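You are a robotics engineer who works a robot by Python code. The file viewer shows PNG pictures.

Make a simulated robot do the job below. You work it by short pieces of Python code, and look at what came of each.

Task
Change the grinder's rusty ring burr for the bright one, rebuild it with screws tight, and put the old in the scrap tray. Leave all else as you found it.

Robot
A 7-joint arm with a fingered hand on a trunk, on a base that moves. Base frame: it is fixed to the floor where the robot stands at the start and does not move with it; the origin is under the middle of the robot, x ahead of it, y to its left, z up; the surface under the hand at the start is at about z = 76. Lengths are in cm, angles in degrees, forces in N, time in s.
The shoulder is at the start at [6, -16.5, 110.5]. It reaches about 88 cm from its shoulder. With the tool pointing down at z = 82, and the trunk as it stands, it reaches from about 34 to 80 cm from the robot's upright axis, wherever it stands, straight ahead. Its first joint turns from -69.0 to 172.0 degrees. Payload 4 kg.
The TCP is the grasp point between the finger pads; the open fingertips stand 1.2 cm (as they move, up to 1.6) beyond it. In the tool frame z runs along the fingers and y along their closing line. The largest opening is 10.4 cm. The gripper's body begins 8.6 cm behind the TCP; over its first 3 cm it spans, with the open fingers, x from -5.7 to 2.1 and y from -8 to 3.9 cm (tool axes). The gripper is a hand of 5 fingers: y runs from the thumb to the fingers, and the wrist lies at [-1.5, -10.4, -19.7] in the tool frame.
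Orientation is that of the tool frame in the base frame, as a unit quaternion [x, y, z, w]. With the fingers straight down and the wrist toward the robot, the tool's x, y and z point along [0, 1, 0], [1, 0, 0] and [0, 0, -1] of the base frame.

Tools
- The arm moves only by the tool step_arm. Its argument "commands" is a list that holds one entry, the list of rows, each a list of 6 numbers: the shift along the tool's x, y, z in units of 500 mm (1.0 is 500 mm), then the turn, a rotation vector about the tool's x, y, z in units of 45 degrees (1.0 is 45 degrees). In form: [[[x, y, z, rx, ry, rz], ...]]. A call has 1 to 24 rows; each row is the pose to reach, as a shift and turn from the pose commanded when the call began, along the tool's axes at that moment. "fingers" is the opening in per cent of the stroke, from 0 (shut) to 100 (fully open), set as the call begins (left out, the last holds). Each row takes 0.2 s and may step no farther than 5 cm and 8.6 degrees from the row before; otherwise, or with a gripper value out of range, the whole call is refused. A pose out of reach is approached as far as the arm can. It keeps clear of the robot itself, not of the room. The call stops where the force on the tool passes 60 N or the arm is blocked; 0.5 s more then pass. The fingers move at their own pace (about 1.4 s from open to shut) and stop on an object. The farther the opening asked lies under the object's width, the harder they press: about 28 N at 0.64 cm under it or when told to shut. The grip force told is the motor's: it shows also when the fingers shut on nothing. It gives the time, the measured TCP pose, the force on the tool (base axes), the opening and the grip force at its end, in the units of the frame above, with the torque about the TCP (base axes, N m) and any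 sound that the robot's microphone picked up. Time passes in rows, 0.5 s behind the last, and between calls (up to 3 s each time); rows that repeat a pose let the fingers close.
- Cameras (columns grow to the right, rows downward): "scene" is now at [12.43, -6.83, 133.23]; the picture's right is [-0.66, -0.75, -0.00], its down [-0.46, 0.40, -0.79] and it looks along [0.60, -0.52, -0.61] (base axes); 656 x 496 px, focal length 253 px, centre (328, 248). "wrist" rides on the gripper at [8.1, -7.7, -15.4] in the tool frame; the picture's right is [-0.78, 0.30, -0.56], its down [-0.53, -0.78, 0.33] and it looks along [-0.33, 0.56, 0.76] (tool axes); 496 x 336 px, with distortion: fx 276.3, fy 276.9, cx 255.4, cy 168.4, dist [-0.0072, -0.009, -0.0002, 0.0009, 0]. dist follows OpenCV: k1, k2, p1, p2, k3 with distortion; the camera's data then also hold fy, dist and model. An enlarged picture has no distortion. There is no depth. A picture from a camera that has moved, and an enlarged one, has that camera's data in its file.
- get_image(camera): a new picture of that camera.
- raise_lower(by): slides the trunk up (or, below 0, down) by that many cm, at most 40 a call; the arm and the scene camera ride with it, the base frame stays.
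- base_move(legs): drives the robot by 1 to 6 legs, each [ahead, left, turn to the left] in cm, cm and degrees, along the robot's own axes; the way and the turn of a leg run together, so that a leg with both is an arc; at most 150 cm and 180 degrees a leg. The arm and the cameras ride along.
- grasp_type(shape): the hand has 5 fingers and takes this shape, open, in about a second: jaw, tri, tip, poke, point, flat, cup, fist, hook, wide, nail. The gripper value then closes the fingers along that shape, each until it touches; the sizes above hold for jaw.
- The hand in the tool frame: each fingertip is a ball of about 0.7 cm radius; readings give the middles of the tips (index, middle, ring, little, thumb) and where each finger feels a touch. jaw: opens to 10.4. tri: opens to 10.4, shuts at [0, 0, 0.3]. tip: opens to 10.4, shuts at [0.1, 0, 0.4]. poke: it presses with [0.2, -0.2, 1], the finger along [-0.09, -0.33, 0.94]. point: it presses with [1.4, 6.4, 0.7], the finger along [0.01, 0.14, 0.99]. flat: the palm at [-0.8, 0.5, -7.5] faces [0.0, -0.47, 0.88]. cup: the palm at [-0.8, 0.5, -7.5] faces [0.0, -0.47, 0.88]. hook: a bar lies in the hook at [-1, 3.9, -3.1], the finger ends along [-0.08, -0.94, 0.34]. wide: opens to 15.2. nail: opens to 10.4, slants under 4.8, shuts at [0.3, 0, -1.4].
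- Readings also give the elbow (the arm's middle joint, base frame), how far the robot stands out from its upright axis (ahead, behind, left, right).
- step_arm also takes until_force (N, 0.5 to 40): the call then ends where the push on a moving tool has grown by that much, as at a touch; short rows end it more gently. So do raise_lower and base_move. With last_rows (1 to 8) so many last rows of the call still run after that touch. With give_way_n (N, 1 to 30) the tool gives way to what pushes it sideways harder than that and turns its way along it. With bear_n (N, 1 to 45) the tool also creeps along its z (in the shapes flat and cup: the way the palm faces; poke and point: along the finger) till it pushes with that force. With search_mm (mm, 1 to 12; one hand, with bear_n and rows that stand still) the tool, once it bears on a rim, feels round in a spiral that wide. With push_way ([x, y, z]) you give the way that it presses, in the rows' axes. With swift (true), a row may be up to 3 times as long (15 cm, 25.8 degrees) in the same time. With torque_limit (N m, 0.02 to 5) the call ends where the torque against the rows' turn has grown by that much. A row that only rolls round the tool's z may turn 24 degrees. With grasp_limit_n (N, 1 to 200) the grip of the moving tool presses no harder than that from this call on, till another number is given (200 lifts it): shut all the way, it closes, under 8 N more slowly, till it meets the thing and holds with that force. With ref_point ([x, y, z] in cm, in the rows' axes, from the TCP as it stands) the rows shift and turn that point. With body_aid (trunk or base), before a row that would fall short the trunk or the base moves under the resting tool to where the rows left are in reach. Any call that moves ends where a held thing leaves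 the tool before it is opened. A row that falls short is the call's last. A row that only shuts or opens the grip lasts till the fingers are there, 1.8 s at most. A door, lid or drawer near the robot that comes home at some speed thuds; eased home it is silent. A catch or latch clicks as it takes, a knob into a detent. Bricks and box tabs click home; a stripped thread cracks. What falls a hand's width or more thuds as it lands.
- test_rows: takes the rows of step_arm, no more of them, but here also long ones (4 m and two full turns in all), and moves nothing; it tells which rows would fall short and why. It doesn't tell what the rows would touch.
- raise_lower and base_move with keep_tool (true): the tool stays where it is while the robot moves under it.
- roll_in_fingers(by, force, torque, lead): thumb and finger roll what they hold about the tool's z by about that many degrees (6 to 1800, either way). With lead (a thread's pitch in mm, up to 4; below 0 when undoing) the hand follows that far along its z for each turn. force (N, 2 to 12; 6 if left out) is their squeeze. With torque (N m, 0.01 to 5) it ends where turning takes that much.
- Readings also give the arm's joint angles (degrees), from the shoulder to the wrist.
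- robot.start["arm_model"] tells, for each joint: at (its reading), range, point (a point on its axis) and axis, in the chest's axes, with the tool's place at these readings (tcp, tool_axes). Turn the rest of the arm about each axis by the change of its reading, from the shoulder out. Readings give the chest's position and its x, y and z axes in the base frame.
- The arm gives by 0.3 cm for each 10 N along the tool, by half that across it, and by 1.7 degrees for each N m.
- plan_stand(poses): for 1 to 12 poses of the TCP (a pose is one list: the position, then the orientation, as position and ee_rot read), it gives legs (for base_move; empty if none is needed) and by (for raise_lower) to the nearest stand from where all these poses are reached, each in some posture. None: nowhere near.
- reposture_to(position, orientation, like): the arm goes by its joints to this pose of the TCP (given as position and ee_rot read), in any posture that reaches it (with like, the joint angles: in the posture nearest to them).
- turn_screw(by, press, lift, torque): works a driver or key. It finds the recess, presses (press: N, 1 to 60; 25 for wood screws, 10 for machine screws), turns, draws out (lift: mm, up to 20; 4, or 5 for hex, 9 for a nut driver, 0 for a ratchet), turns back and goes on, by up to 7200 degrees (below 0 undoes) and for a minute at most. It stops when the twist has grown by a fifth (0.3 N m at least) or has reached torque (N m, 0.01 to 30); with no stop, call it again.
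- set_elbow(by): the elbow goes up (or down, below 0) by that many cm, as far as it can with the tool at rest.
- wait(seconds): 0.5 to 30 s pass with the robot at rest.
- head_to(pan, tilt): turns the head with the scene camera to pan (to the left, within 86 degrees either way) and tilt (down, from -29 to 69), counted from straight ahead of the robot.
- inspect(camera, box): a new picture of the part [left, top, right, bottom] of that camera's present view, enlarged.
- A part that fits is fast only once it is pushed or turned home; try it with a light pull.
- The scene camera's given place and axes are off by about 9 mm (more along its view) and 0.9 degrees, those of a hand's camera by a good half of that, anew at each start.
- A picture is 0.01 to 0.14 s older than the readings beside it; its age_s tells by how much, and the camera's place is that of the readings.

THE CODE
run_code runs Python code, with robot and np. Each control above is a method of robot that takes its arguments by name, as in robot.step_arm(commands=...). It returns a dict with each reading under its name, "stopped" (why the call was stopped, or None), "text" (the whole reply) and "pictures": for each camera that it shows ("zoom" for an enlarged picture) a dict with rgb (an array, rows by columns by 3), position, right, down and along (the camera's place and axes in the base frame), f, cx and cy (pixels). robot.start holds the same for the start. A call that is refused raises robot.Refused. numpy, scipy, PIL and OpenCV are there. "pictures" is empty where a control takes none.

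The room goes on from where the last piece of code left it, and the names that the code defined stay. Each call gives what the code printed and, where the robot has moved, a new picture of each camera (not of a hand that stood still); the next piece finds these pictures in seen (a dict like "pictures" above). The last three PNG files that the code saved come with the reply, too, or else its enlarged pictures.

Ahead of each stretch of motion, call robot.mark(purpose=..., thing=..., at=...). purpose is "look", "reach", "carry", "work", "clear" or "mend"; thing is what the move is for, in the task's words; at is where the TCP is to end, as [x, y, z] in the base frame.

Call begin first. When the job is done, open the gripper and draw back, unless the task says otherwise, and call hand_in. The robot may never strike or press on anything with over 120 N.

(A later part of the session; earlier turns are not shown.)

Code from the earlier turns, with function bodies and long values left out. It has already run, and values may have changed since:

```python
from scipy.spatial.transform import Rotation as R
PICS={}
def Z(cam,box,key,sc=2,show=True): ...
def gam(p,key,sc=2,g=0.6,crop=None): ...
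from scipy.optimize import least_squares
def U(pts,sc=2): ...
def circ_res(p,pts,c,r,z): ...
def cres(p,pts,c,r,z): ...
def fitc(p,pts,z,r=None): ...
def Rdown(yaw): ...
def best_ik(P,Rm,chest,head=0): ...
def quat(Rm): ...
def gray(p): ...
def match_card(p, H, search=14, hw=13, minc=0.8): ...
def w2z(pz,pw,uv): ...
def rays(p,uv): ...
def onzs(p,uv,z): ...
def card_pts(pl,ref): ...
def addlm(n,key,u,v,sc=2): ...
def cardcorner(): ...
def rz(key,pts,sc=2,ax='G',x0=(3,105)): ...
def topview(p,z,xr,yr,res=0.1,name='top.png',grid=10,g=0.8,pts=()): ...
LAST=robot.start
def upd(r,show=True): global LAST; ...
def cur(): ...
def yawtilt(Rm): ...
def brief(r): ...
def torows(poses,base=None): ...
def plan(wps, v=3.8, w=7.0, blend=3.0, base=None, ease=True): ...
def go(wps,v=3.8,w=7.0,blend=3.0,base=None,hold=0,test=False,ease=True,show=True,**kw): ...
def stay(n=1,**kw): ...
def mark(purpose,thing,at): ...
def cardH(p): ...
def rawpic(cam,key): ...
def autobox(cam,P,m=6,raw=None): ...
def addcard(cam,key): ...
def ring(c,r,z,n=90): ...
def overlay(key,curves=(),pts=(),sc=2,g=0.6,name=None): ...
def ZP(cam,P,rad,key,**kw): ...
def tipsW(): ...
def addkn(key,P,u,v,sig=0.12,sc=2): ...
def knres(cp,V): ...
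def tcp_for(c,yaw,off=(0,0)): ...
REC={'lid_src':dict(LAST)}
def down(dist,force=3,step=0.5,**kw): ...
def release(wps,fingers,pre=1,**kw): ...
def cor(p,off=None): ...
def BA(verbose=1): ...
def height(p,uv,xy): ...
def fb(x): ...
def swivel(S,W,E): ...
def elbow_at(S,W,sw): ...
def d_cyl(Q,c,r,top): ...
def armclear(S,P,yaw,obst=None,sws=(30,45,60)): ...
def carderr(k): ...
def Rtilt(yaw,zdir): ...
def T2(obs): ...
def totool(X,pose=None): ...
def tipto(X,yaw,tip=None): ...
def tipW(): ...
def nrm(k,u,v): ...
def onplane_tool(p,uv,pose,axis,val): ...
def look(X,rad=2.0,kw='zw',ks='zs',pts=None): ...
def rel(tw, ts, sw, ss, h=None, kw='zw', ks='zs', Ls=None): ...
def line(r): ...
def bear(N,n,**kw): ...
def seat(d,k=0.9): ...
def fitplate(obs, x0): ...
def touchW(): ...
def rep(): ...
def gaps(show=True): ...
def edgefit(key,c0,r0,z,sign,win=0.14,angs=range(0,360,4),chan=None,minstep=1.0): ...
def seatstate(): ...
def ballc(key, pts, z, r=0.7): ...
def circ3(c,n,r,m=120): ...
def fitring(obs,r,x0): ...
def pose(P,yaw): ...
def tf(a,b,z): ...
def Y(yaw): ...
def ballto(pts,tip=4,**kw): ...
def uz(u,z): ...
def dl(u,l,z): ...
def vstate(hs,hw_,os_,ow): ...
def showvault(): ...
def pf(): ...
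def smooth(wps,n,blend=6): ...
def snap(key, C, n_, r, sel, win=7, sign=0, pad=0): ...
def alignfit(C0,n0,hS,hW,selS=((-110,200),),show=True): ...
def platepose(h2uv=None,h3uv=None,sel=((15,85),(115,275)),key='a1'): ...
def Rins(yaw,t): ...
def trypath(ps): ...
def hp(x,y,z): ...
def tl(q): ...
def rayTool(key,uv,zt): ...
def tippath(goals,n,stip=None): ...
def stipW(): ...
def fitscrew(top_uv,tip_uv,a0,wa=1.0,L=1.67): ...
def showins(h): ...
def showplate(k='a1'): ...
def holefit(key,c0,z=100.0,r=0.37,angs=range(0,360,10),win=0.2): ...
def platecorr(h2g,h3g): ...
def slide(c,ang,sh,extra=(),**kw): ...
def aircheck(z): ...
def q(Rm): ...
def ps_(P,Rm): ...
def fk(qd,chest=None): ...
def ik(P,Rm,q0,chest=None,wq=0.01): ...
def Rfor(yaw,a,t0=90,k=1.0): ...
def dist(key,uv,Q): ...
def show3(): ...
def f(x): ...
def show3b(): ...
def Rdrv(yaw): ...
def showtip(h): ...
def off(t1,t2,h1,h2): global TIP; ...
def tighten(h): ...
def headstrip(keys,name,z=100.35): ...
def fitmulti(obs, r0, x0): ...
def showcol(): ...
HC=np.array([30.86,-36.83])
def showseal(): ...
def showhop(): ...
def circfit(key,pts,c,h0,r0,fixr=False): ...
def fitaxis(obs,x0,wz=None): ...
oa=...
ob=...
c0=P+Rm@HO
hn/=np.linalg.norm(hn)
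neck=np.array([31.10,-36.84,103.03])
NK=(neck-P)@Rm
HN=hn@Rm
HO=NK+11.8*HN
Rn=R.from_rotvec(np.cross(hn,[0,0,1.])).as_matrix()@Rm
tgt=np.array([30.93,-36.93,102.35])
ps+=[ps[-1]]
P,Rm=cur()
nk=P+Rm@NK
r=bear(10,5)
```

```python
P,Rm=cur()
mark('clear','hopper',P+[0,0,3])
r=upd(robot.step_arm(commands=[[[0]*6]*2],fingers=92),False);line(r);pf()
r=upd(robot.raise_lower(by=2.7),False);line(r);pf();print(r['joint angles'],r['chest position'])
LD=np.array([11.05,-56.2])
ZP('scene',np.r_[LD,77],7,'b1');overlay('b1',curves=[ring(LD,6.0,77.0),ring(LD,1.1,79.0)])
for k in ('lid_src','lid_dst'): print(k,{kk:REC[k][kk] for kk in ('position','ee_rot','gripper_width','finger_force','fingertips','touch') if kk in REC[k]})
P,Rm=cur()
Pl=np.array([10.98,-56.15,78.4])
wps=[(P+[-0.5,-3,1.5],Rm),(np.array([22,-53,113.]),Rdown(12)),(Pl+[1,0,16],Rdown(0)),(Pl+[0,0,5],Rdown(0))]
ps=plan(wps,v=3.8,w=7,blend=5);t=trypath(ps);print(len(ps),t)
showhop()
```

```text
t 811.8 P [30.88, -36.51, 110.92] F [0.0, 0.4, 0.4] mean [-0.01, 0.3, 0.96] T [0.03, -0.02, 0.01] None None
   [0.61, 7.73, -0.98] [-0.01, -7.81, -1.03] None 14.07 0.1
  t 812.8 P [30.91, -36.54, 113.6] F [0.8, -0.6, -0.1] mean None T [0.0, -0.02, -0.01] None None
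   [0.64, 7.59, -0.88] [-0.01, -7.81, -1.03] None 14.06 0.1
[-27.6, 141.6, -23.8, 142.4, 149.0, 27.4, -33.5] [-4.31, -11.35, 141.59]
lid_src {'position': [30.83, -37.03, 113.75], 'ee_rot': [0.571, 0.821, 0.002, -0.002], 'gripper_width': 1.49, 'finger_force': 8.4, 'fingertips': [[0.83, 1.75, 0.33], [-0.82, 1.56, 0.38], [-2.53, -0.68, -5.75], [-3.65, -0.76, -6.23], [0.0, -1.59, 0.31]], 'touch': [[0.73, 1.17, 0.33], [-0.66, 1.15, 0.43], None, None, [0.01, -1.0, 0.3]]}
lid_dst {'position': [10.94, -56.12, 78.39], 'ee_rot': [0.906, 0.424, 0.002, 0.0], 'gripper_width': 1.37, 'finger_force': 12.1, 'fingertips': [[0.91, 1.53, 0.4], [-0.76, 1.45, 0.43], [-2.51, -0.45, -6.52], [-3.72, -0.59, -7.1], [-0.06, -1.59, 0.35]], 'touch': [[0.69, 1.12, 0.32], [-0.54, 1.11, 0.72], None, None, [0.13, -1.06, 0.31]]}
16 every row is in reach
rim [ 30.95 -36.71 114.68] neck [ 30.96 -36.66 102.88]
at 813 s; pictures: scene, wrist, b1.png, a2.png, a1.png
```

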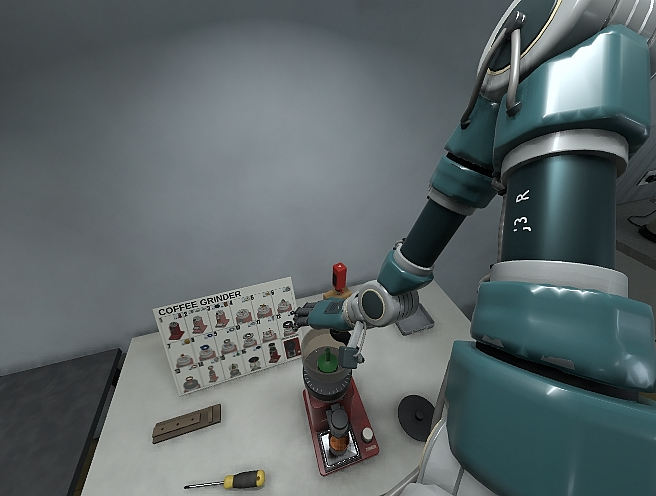

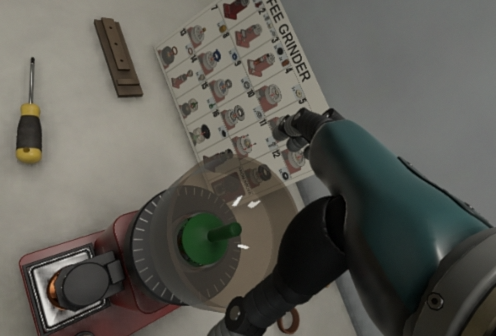

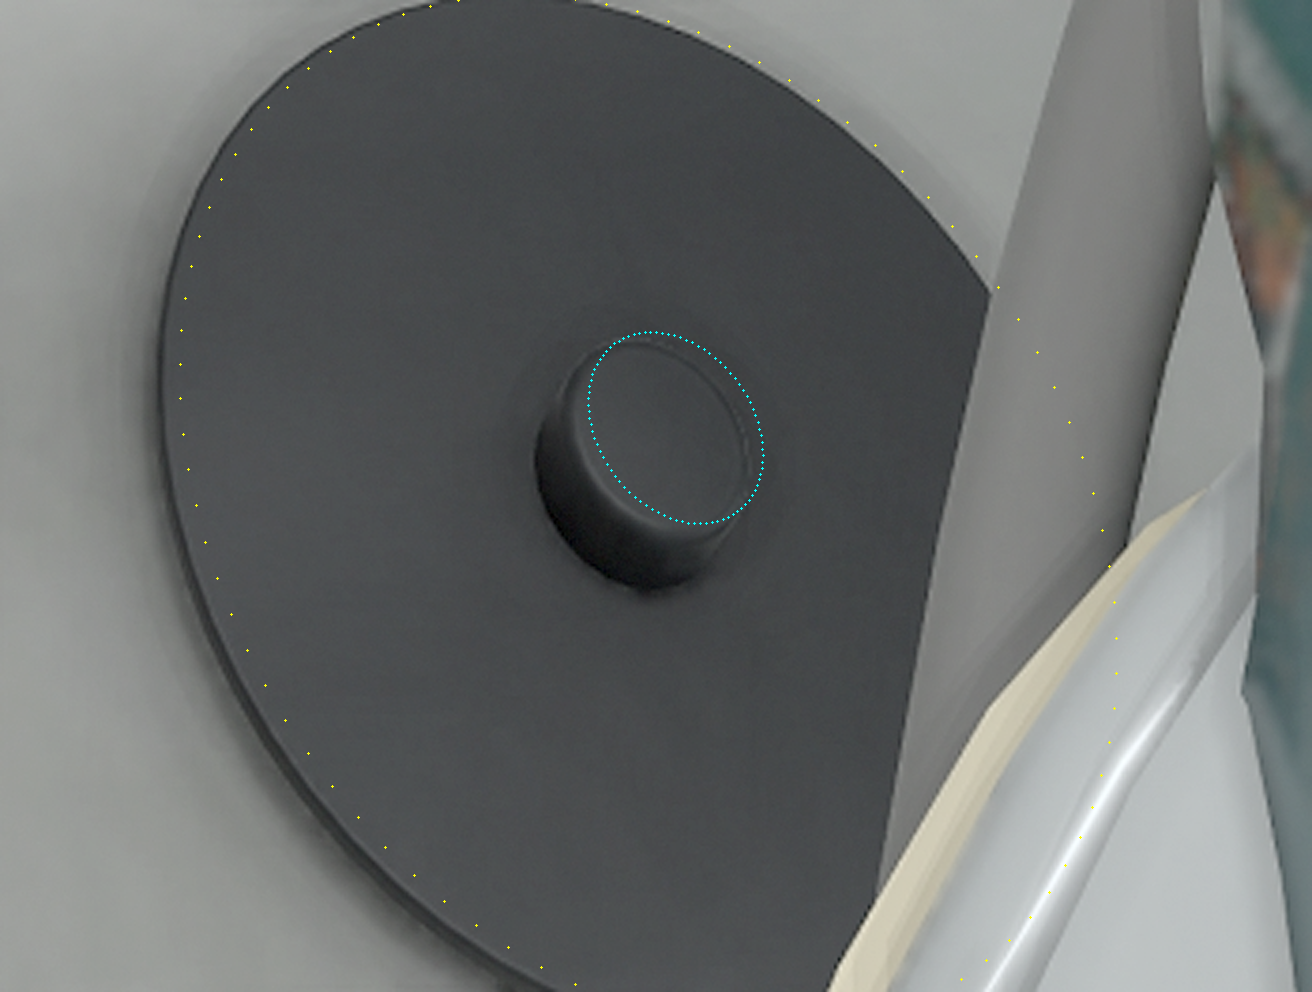

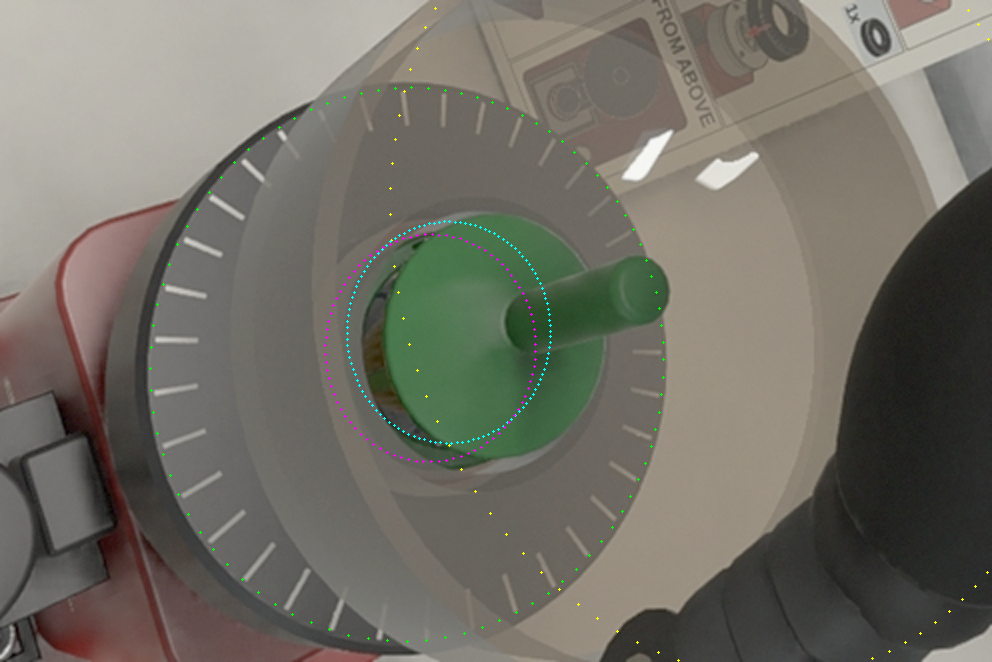

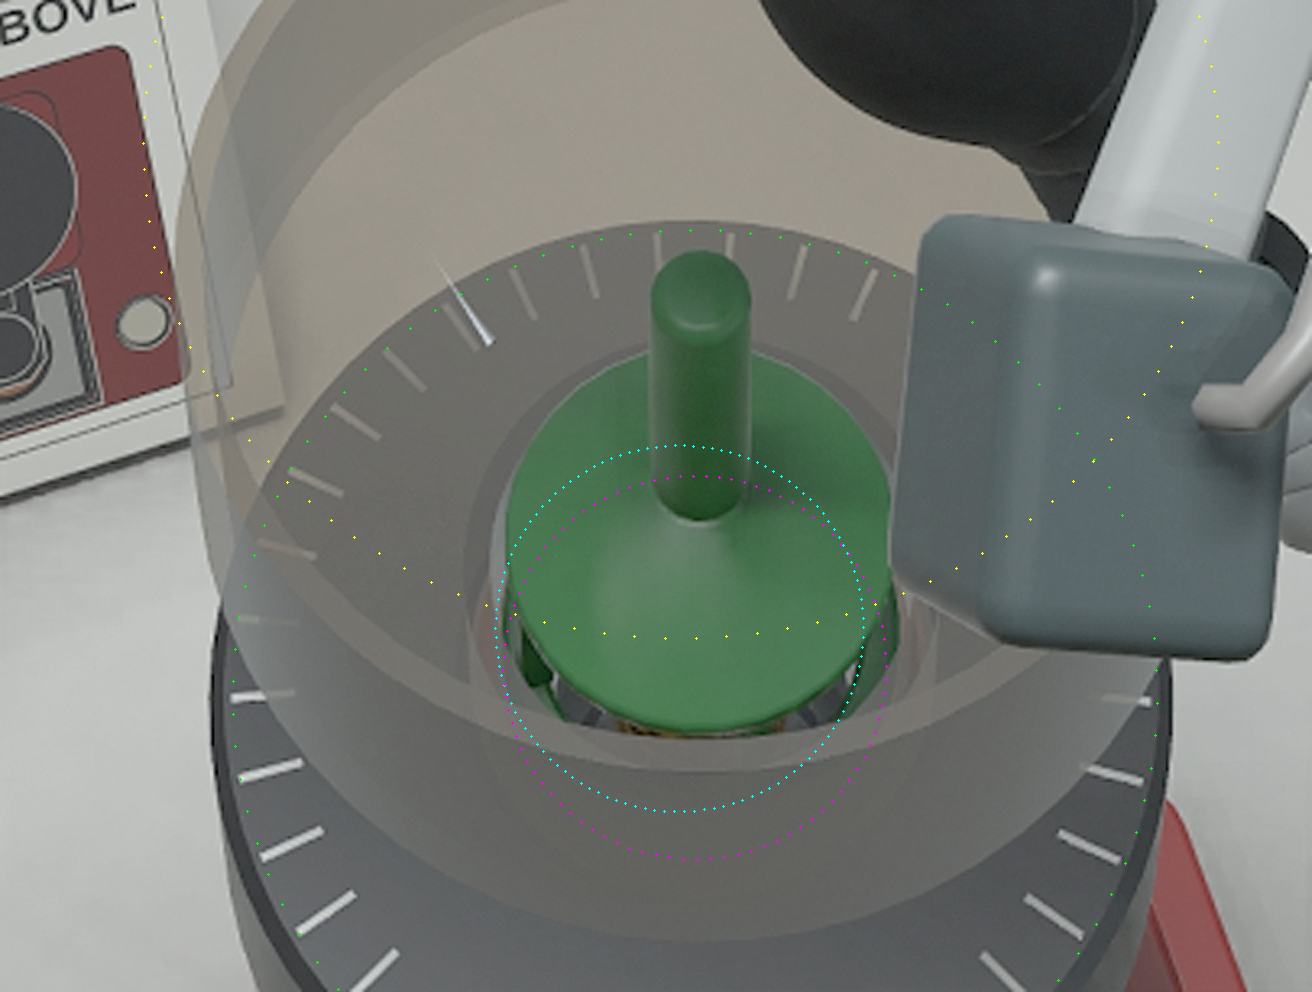

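```python
mark('reach','lid',Pl)
r=upd(robot.step_arm(commands=[torows(ps)],fingers=68,grasp_limit_n=12),False);line(r);print(r['joint angles'],r['elbow'],r['chest position'])
r=upd(robot.grasp_type(shape='tri'),False);line(r);pf()
ZP('wrist',np.r_[LD,77.5],7,'a2');overlay('a2',curves=[ring(LD,6.0,76.9),ring(LD,1.1,78.8)])
ZP('scene',np.array([*HC,108.0]),8.5,'a1');overlay('a1',curves=[ring(HC,5.93,111.85),ring(HC,5.93,107.9),ring(HC,2.37,105.05),ring(HC,5.83,101.85)])
```

```text
t 817.0 P [10.94, -56.32, 83.47] F [-0.6, -0.2, -0.3] mean None T [-0.01, 0.03, 0.01] None None
[39.8, 79.9, -137.8, 92.7, 107.1, 46.6, -13.4] [5.37, -60.5, 134.88] [-4.41, -11.56, 141.54]
  t 817.9 P [10.93, -56.33, 83.49] F [0.3, 0.1, 0.3] mean None T [0.04, -0.04, -0.01] None None
   [0.86, 5.83, 0.31] [-0.05, -6.0, 0.22] None 10.19 0.0
at 818 s; pictures: scene, wrist, a2.png, a1.png
```

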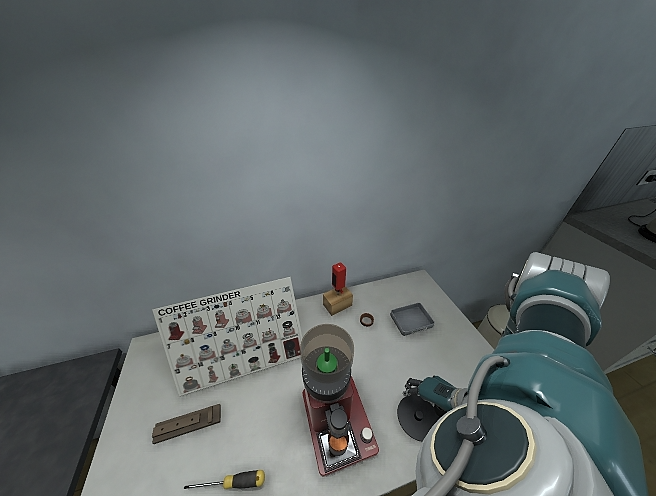

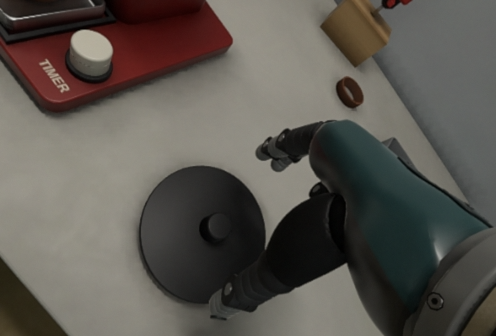

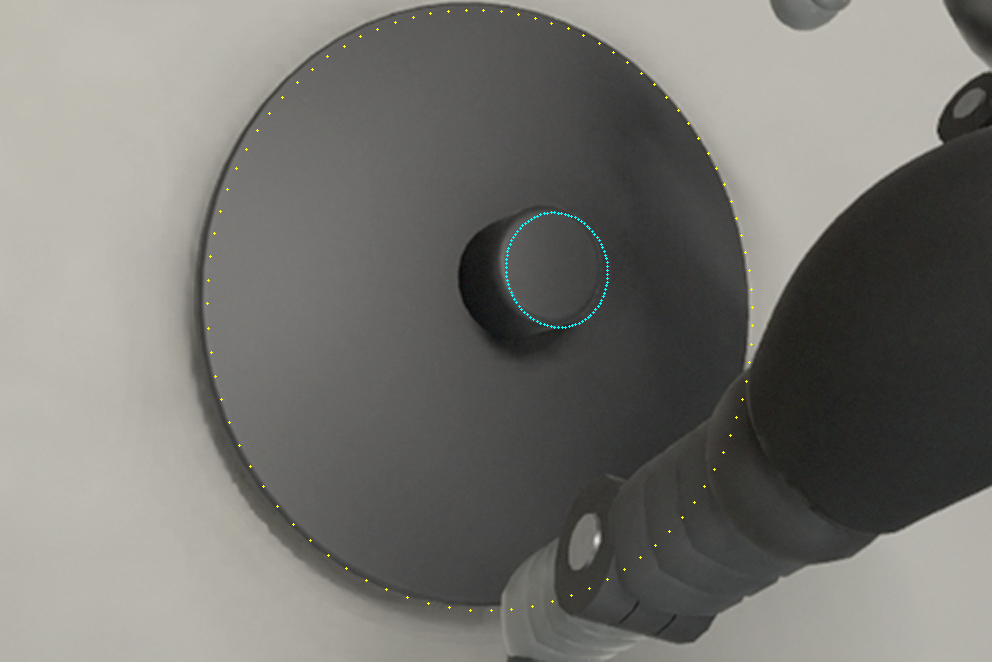

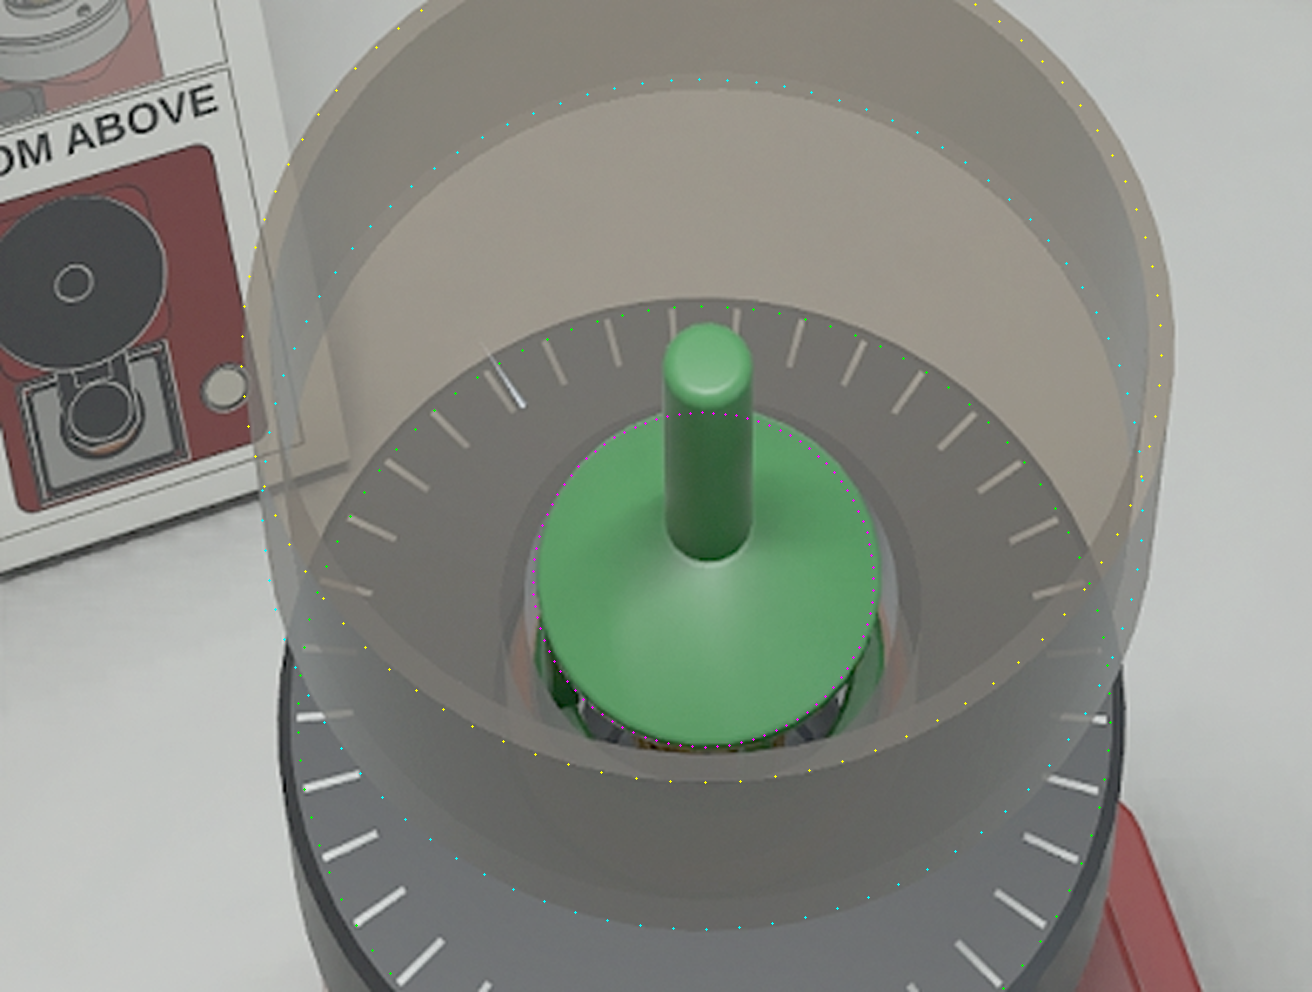

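```python
LD=np.array([11.12,-56.12])
Pl=tcp_for([*LD,78.42],0,(0.0,-0.05))
ps=smooth([(Pl+[0,0,1.5],Rdown(0)),(Pl,Rdown(0))],6,blend=1)
r=upd(robot.step_arm(commands=[torows(ps)],fingers=40,grasp_limit_n=12),False);line(r);pf()
P,Rm=cur();off_=(np.r_[LD,78.8]-P)@Rm;print(off_)
if np.abs(off_[:2]).max()<0.35:
    mark('work','lid',P)
    r=upd(robot.step_arm(commands=[[[0]*6]*6],fingers=0,grasp_limit_n=12),False);line(r);pf()
    REC['lid_src2']=r
ZP('wrist',np.r_[LD,77.5],7,'a2');overlay('a2',curves=[ring(LD,6.0,76.9),ring(LD,1.1,78.8)])
```

```text
t 819.6 P [11.09, -56.0, 78.31] F [0.1, 0.5, -0.6] mean None T [0.02, -0.02, 0.01] None None
   [0.86, 2.82, 0.32] [0.02, -2.94, 0.34] None 4.15 0.0
[-0.12  0.03 -0.49]
  t 821.8 P [11.12, -56.0, 78.3] F [-0.4, 0.0, 0.1] mean [-0.1, 0.04, 0.42] T [-0.02, 0.01, -0.02] None None
   [0.88, 1.18, 0.41] [-0.11, -1.81, 0.3] [[0.54, 0.85, 0.55], [-0.58, 0.88, 0.4], None, None, [-0.06, -1.31, 0.28]] 1.43 8.3
at 822 s; pictures: scene, wrist, a2.png
```

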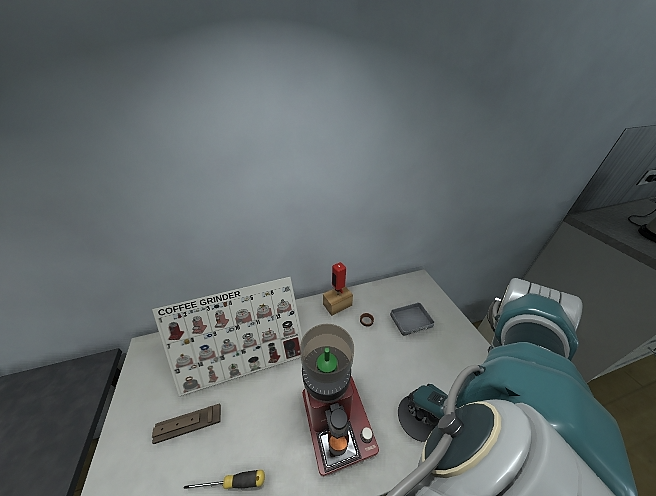

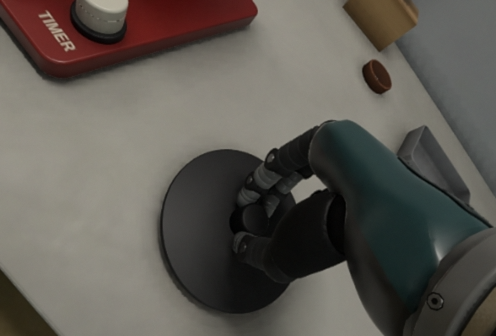

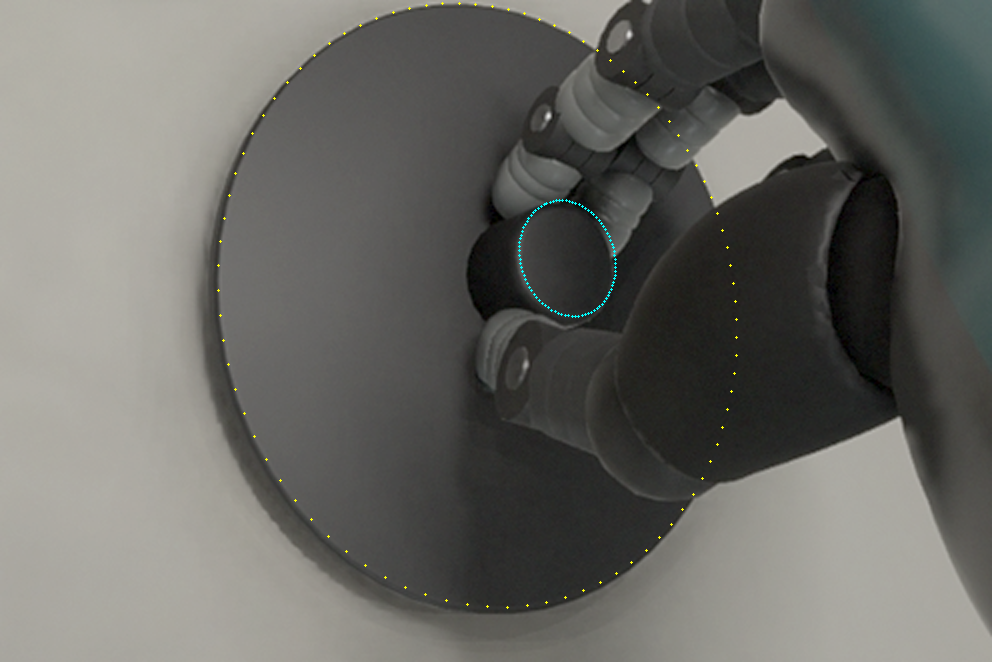

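```python
P,Rm=cur()
LO=np.array([-0.1,-0.12,1.4])
HR=np.array([30.85,-36.90])
Pd=np.r_[HR,113.8]-Rdown(58)@LO
wps=[(P+[0,0,4],Rm),(np.array([15,-54.5,108.]),Rdown(25)),(np.array([22.5,-47.5,118.5]),Rdown(45)),(Pd+[-0.7,-0.8,2.5],Rdown(58)),(Pd,Rdown(58))]
ps=plan(wps,v=3.4,w=6,blend=4);ps+=[ps[-1]];t=trypath(ps);print(len(ps),t)
print([(round(float(np.linalg.norm(p[:2]-HR)),1),round(float(p[2]),1)) for p,_ in ps])
def showlid():
    P,Rm=cur();c0=P+Rm@LO;print('lid',c0)
    for cam,k in (('wrist','a2'),('scene','a1')):
        ZP(cam,np.array([*HR,111.5]),8,k);overlay(k,curves=[circ3(c0,-Rm[:,2],6.0),ring(HR,5.93,111.85),ring(HR,5.93,107.9)])
if t.startswith('every') and len(ps)<=24:
    mark('carry','lid',Pd-[0,0,1.5])
    r=upd(robot.step_arm(commands=[torows(ps)]),False);line(r);pf();print(r['joint angles'],r['elbow'],r['chest position'])
    showlid()
```

```text
21 every row is in reach
[(27.5, 79.8), (27.4, 82.5), (26.9, 85.8), (26.5, 89.0), (26.0, 92.2), (25.5, 95.4), (25.0, 98.6), (24.6, 101.8), (24.1, 105.1), (23.0, 108.0), (21.2, 110.5), (18.9, 112.9), (16.7, 115.2), (14.3, 117.2), (11.5, 118.2), (8.3, 118.2), (5.1, 118.0), (1.9, 117.7), (0.4, 116.3), (0.2, 115.2), (0.2, 115.2)]
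  t 827.0 P [30.78, -36.79, 115.33] F [0.1, -0.3, -1.0] mean None T [-0.03, 0.02, 0.0] None None
   [1.05, 1.34, 0.47] [0.15, -1.76, 0.3] [[0.7, 0.82, 0.48], [-0.59, 0.88, 0.38], None, None, [0.13, -1.19, 0.34]] 1.27 11.4
[-19.5, 134.1, -24.2, 129.9, 27.3, 17.0, 53.4] [11.06, -52.18, 162.78] [-4.33, -11.5, 141.42]
lid [ 30.8  -36.94 113.93]
at 827 s; pictures: scene, wrist, a2.png, a1.png
```

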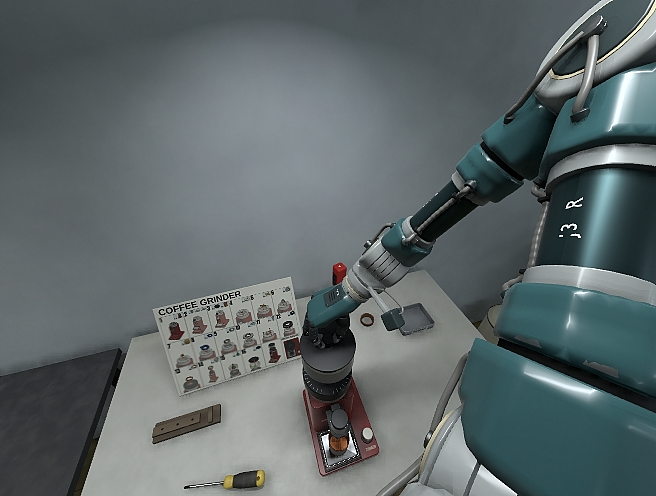

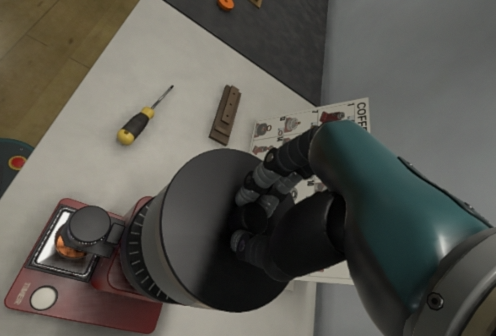

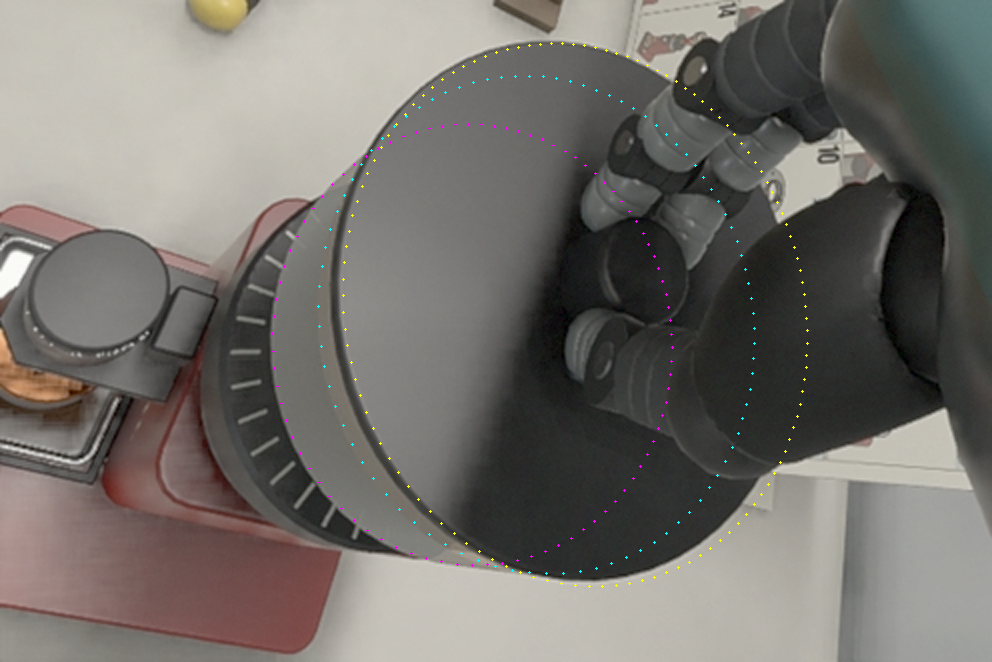

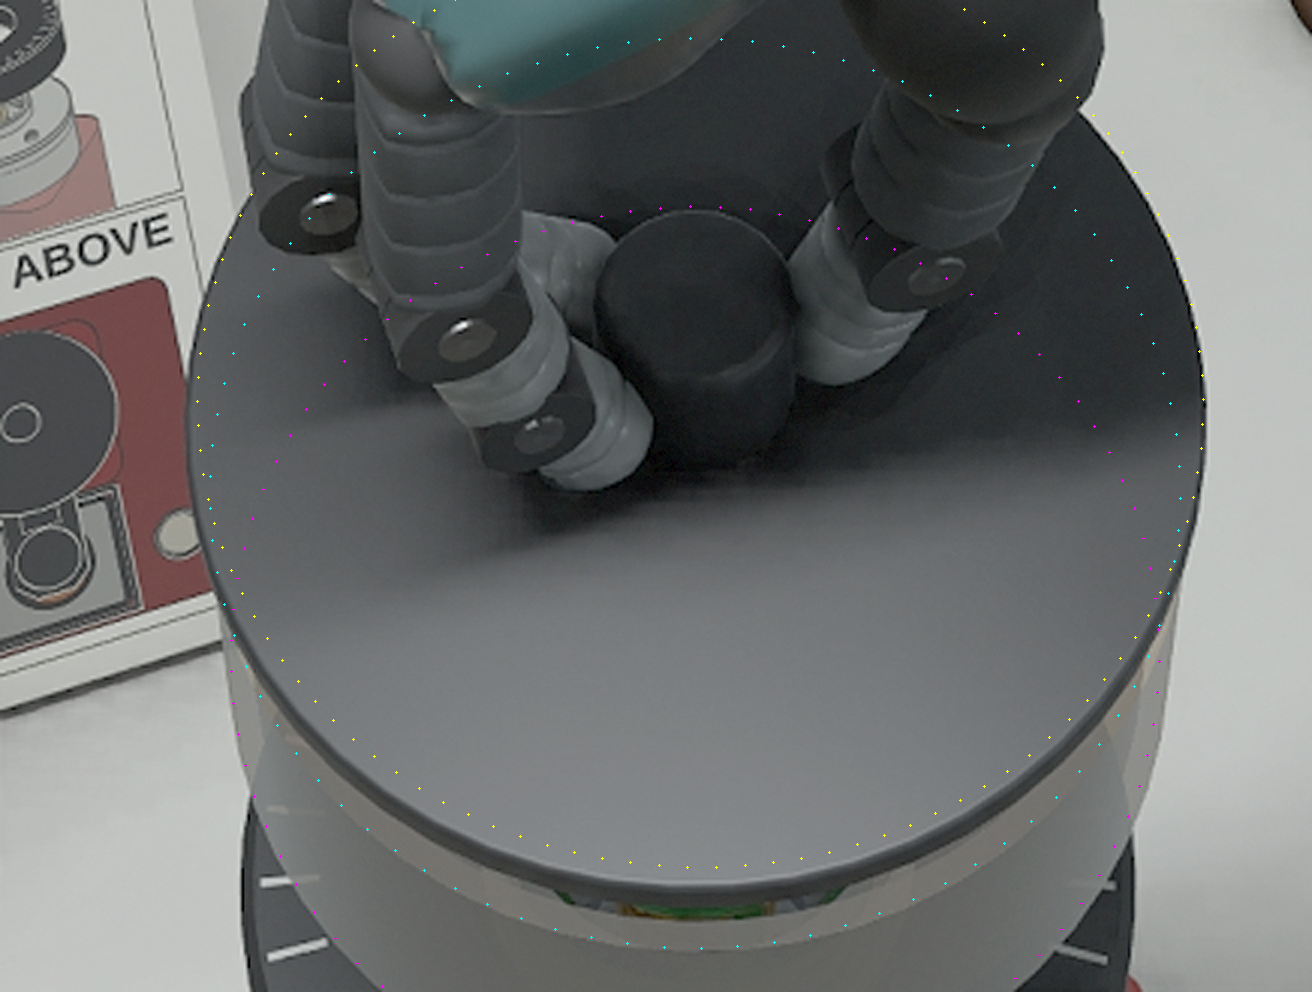

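```python
print(line(LAST) if callable(line) else LAST)
print(LAST['text'])
```

```text
t 827.0 P [30.78, -36.79, 115.33] F [0.1, -0.3, -1.0] mean None T [-0.03, 0.02, 0.0] None None
None
clock: 827.0
position: [30.78, -36.79, 115.33]
ee_rot: [0.276, 0.961, 0.001, 0.0]
contact_force: [0.1, -0.3, -1.0]
ft_torque: [-0.03, 0.02, 0.0]
gripper_width: 1.27
finger_force: 11.4
shape: tri
fingertips: [[1.05, 1.34, 0.47], [-0.83, 1.31, 0.36], [-2.49, -0.42, -6.63], [-3.73, -0.58, -7.1], [0.15, -1.76, 0.3]]
touch: [[0.7, 0.82, 0.48], [-0.59, 0.88, 0.38], -, -, [0.13, -1.19, 0.34]]
joint angles: [-19.5, 134.1, -24.2, 129.9, 27.3, 17.0, 53.4]
elbow: [11.06, -52.18, 162.78]
joints allow a turn about the tool's z of: [40.0, -230.0]
trunk travel left (down, up): [-91.0, 0.0]
robot x, y, heading: [-4.58, -11.04, 0.4]
stands out: [41.7, 24.0, 24.0, 49.6]
chest position: [-4.33, -11.5, 141.42]
chest axes: [[1.0, 0.0039, -0.0015], [-0.0038, 1.0, 0.0034], [0.0015, -0.0033, 1.0]]
head pan, tilt: [-41.1, 37.3]
at 827 s; pictures: none, as the robot has not moved
```

```python
showlid()
```

```text
lid [ 30.8  -36.94 113.93]
at 827 s; pictures: a2.png, a1.png
```

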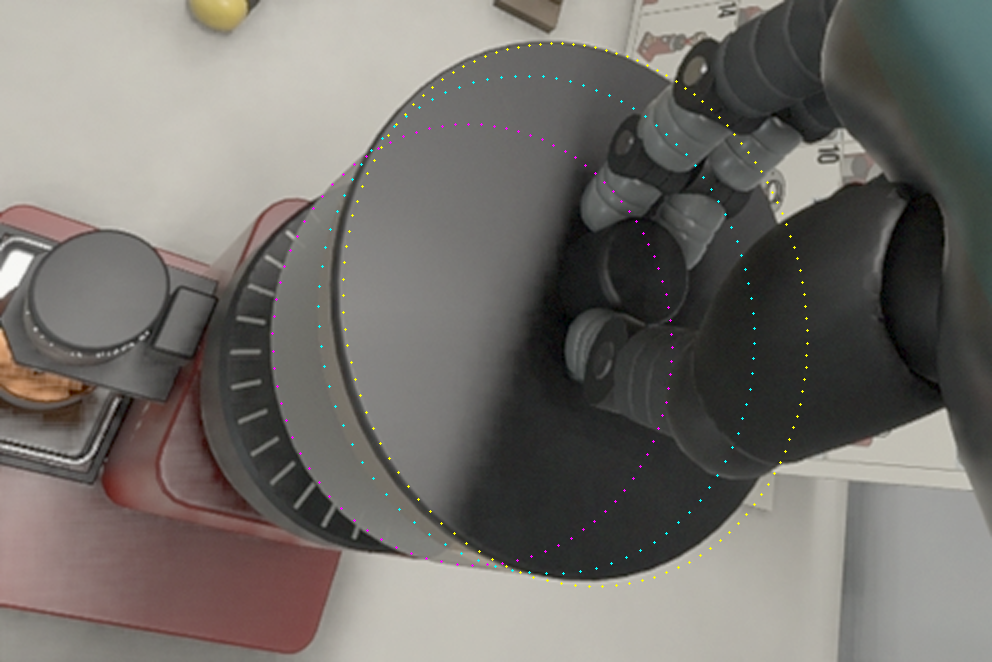

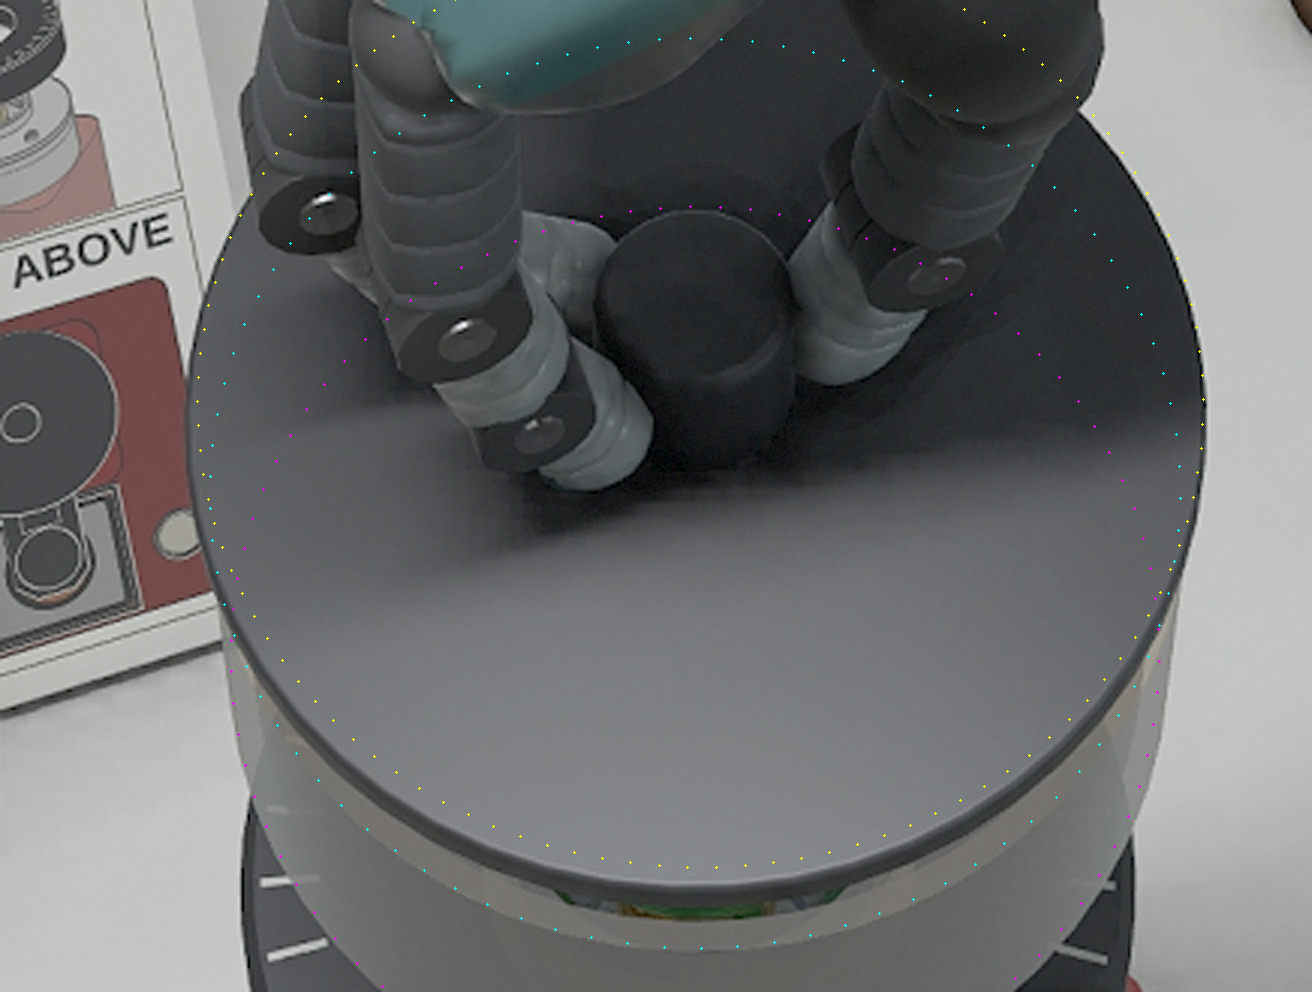

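```python
P,Rm=cur()
tgt=np.array([30.90,-36.86,113.45])
mark('carry','hopper lid',[30.90,-36.86,113.66])
ps=[(np.array([30.86,-36.84,115.0]),Rm),(np.array([30.90,-36.86,114.6]),Rm),(np.array([30.90,-36.86,114.2]),Rm),(np.array([30.90,-36.86,113.9]),Rm),(np.array([30.90,-36.86,113.65]),Rm),(tgt,Rm)]
r=upd(robot.step_arm(commands=[torows(ps)],until_force=3),False);line(r);print(r['stopped']);print(r['text'][:300])
showlid()
```

```text
t 828.9 P [30.79, -36.82, 113.76] F [0.5, -0.2, 0.2] mean None T [0.04, -0.05, -0.02] None stopped in row 6: the force on the tool changed by as much as was asked; the commanded pose now lies on the row's line, as far along as the tool got
stopped in row 6: the force on the tool changed by as much as was asked; the commanded pose now lies on the row's line, as far along as the tool got
clock: 828.9
position: [30.79, -36.82, 113.76]
ee_rot: [0.276, 0.961, 0.001, 0.0]
contact_force: [0.5, -0.2, 0.2]
ft_torque: [0.04, -0.05, -0.02]
gripper_width: 1.27
finger_force: 12.1
shape: tri
fingertips: [[1.0, 1.18, 0.4], [-0.83, 1.31, 0.36], [-2.49, -0.42, -6.63], [-3.73, -0.58, -7.1], [0.15, 
lid [ 30.81 -36.97 112.36]
at 829 s; pictures: scene, wrist, a2.png, a1.png
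```

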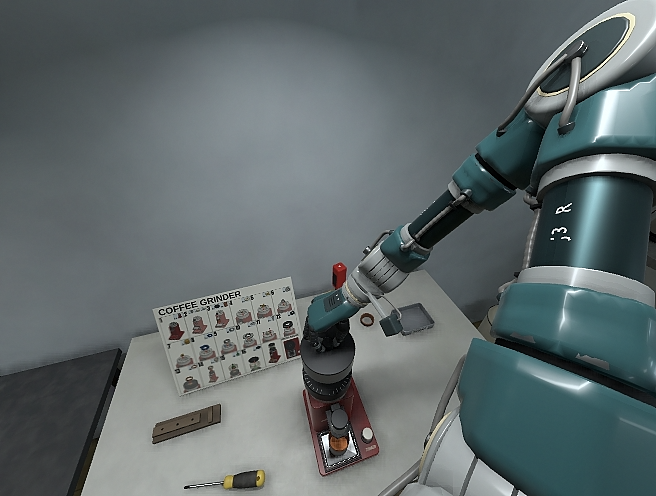

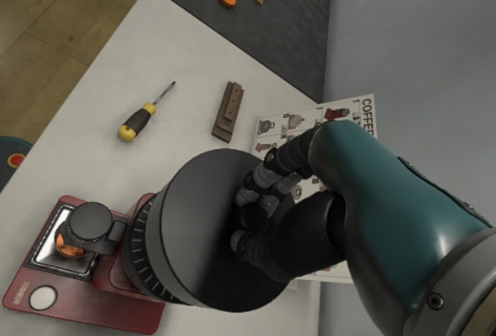

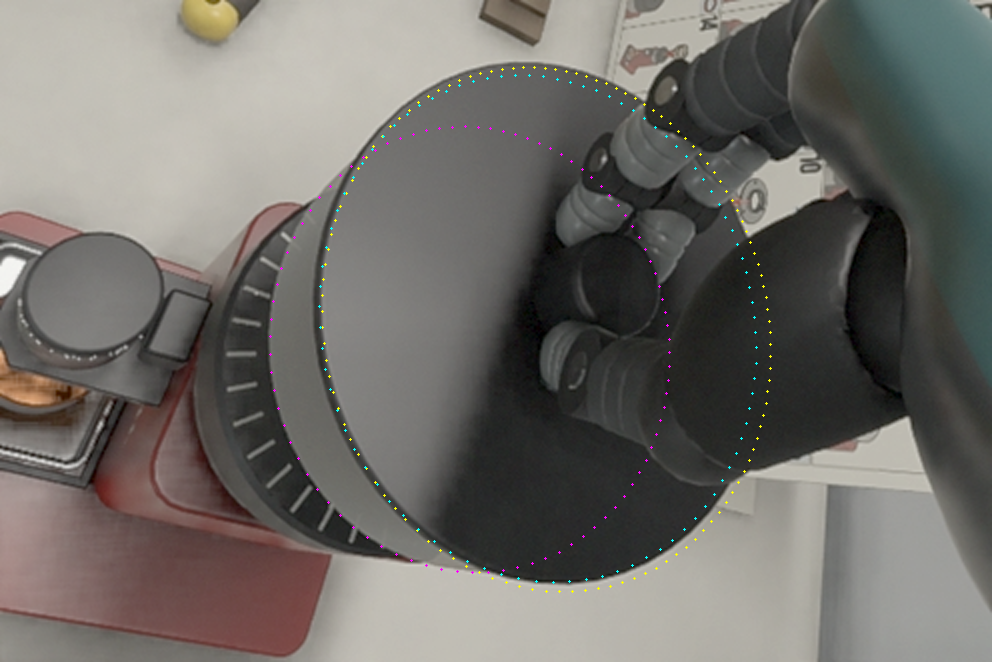

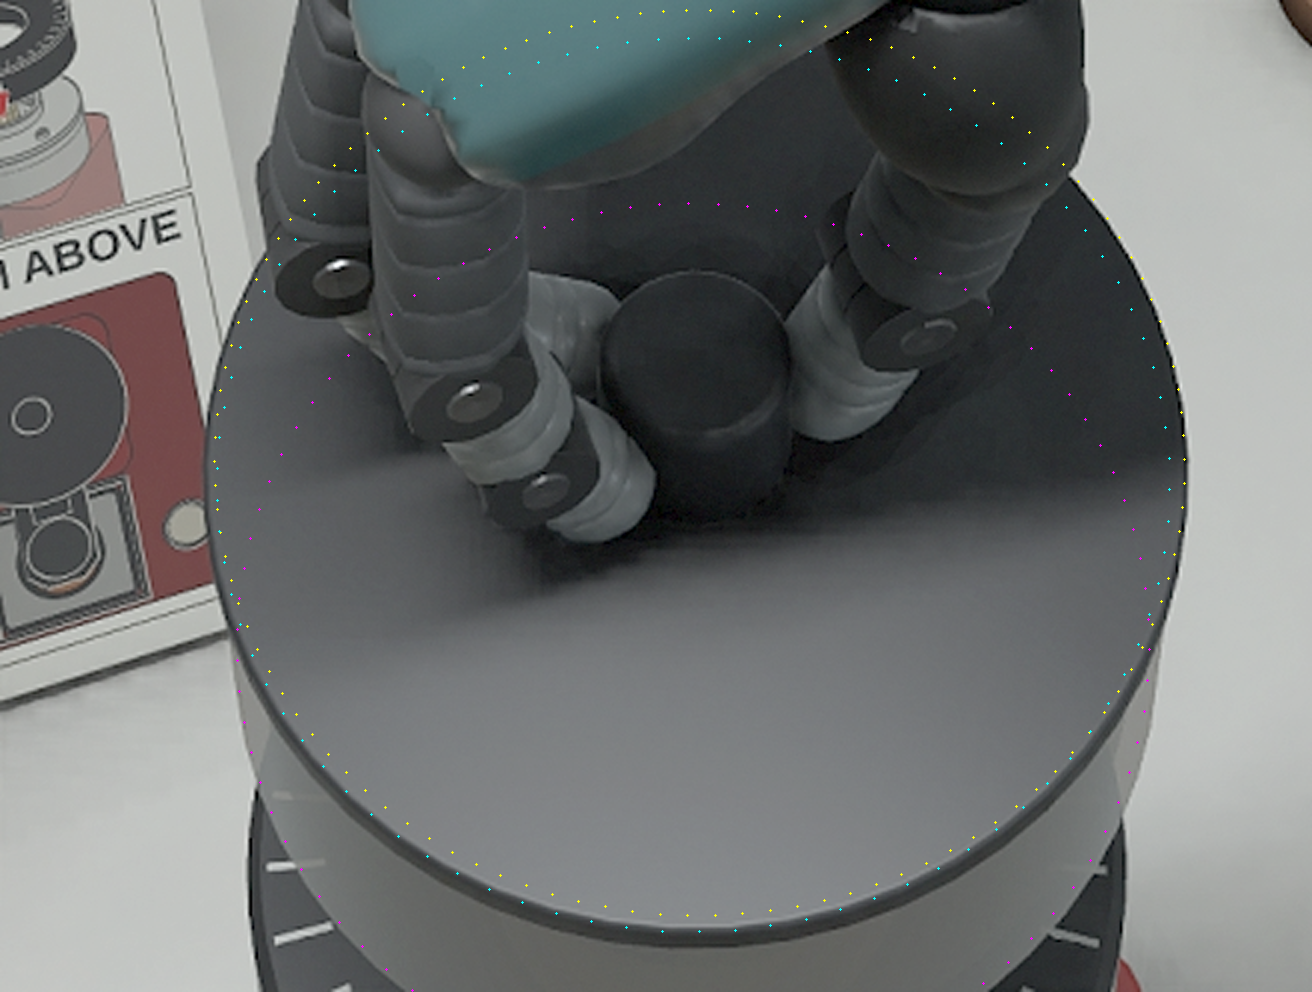

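```python
mark('work','hopper lid',[30.8,-36.82,113.6])
r=bear(4,6);print(r['text'][:400])
showlid()
```

```text
t 830.4 P [30.84, -36.87, 113.73] F [-0.5, 0.4, 1.7] mean [-0.18, -0.11, 3.1] T [-0.03, 0.0, 0.02] None None
clock: 830.4
position: [30.84, -36.87, 113.73]
ee_rot: [0.276, 0.961, 0.001, 0.0]
contact_force: [-0.5, 0.4, 1.7]
mean force: [-0.18, -0.11, 3.1]
ft_torque: [-0.03, 0.0, 0.02]
gripper_width: 1.27
finger_force: 12.4
shape: tri
fingertips: [[1.0, 1.18, 0.4], [-0.83, 1.31, 0.36], [-2.49, -0.42, -6.63], [-3.73, -0.58, -7.1], [0.15, -1.76, 0.3]]
touch: [[0.66, 0.87, 0.59], [-0.47, 0.95, 0.47], -, -, [0
lid [ 30.86 -37.02 112.33]
at 830 s; pictures: scene, wrist, a2.png, a1.png
```

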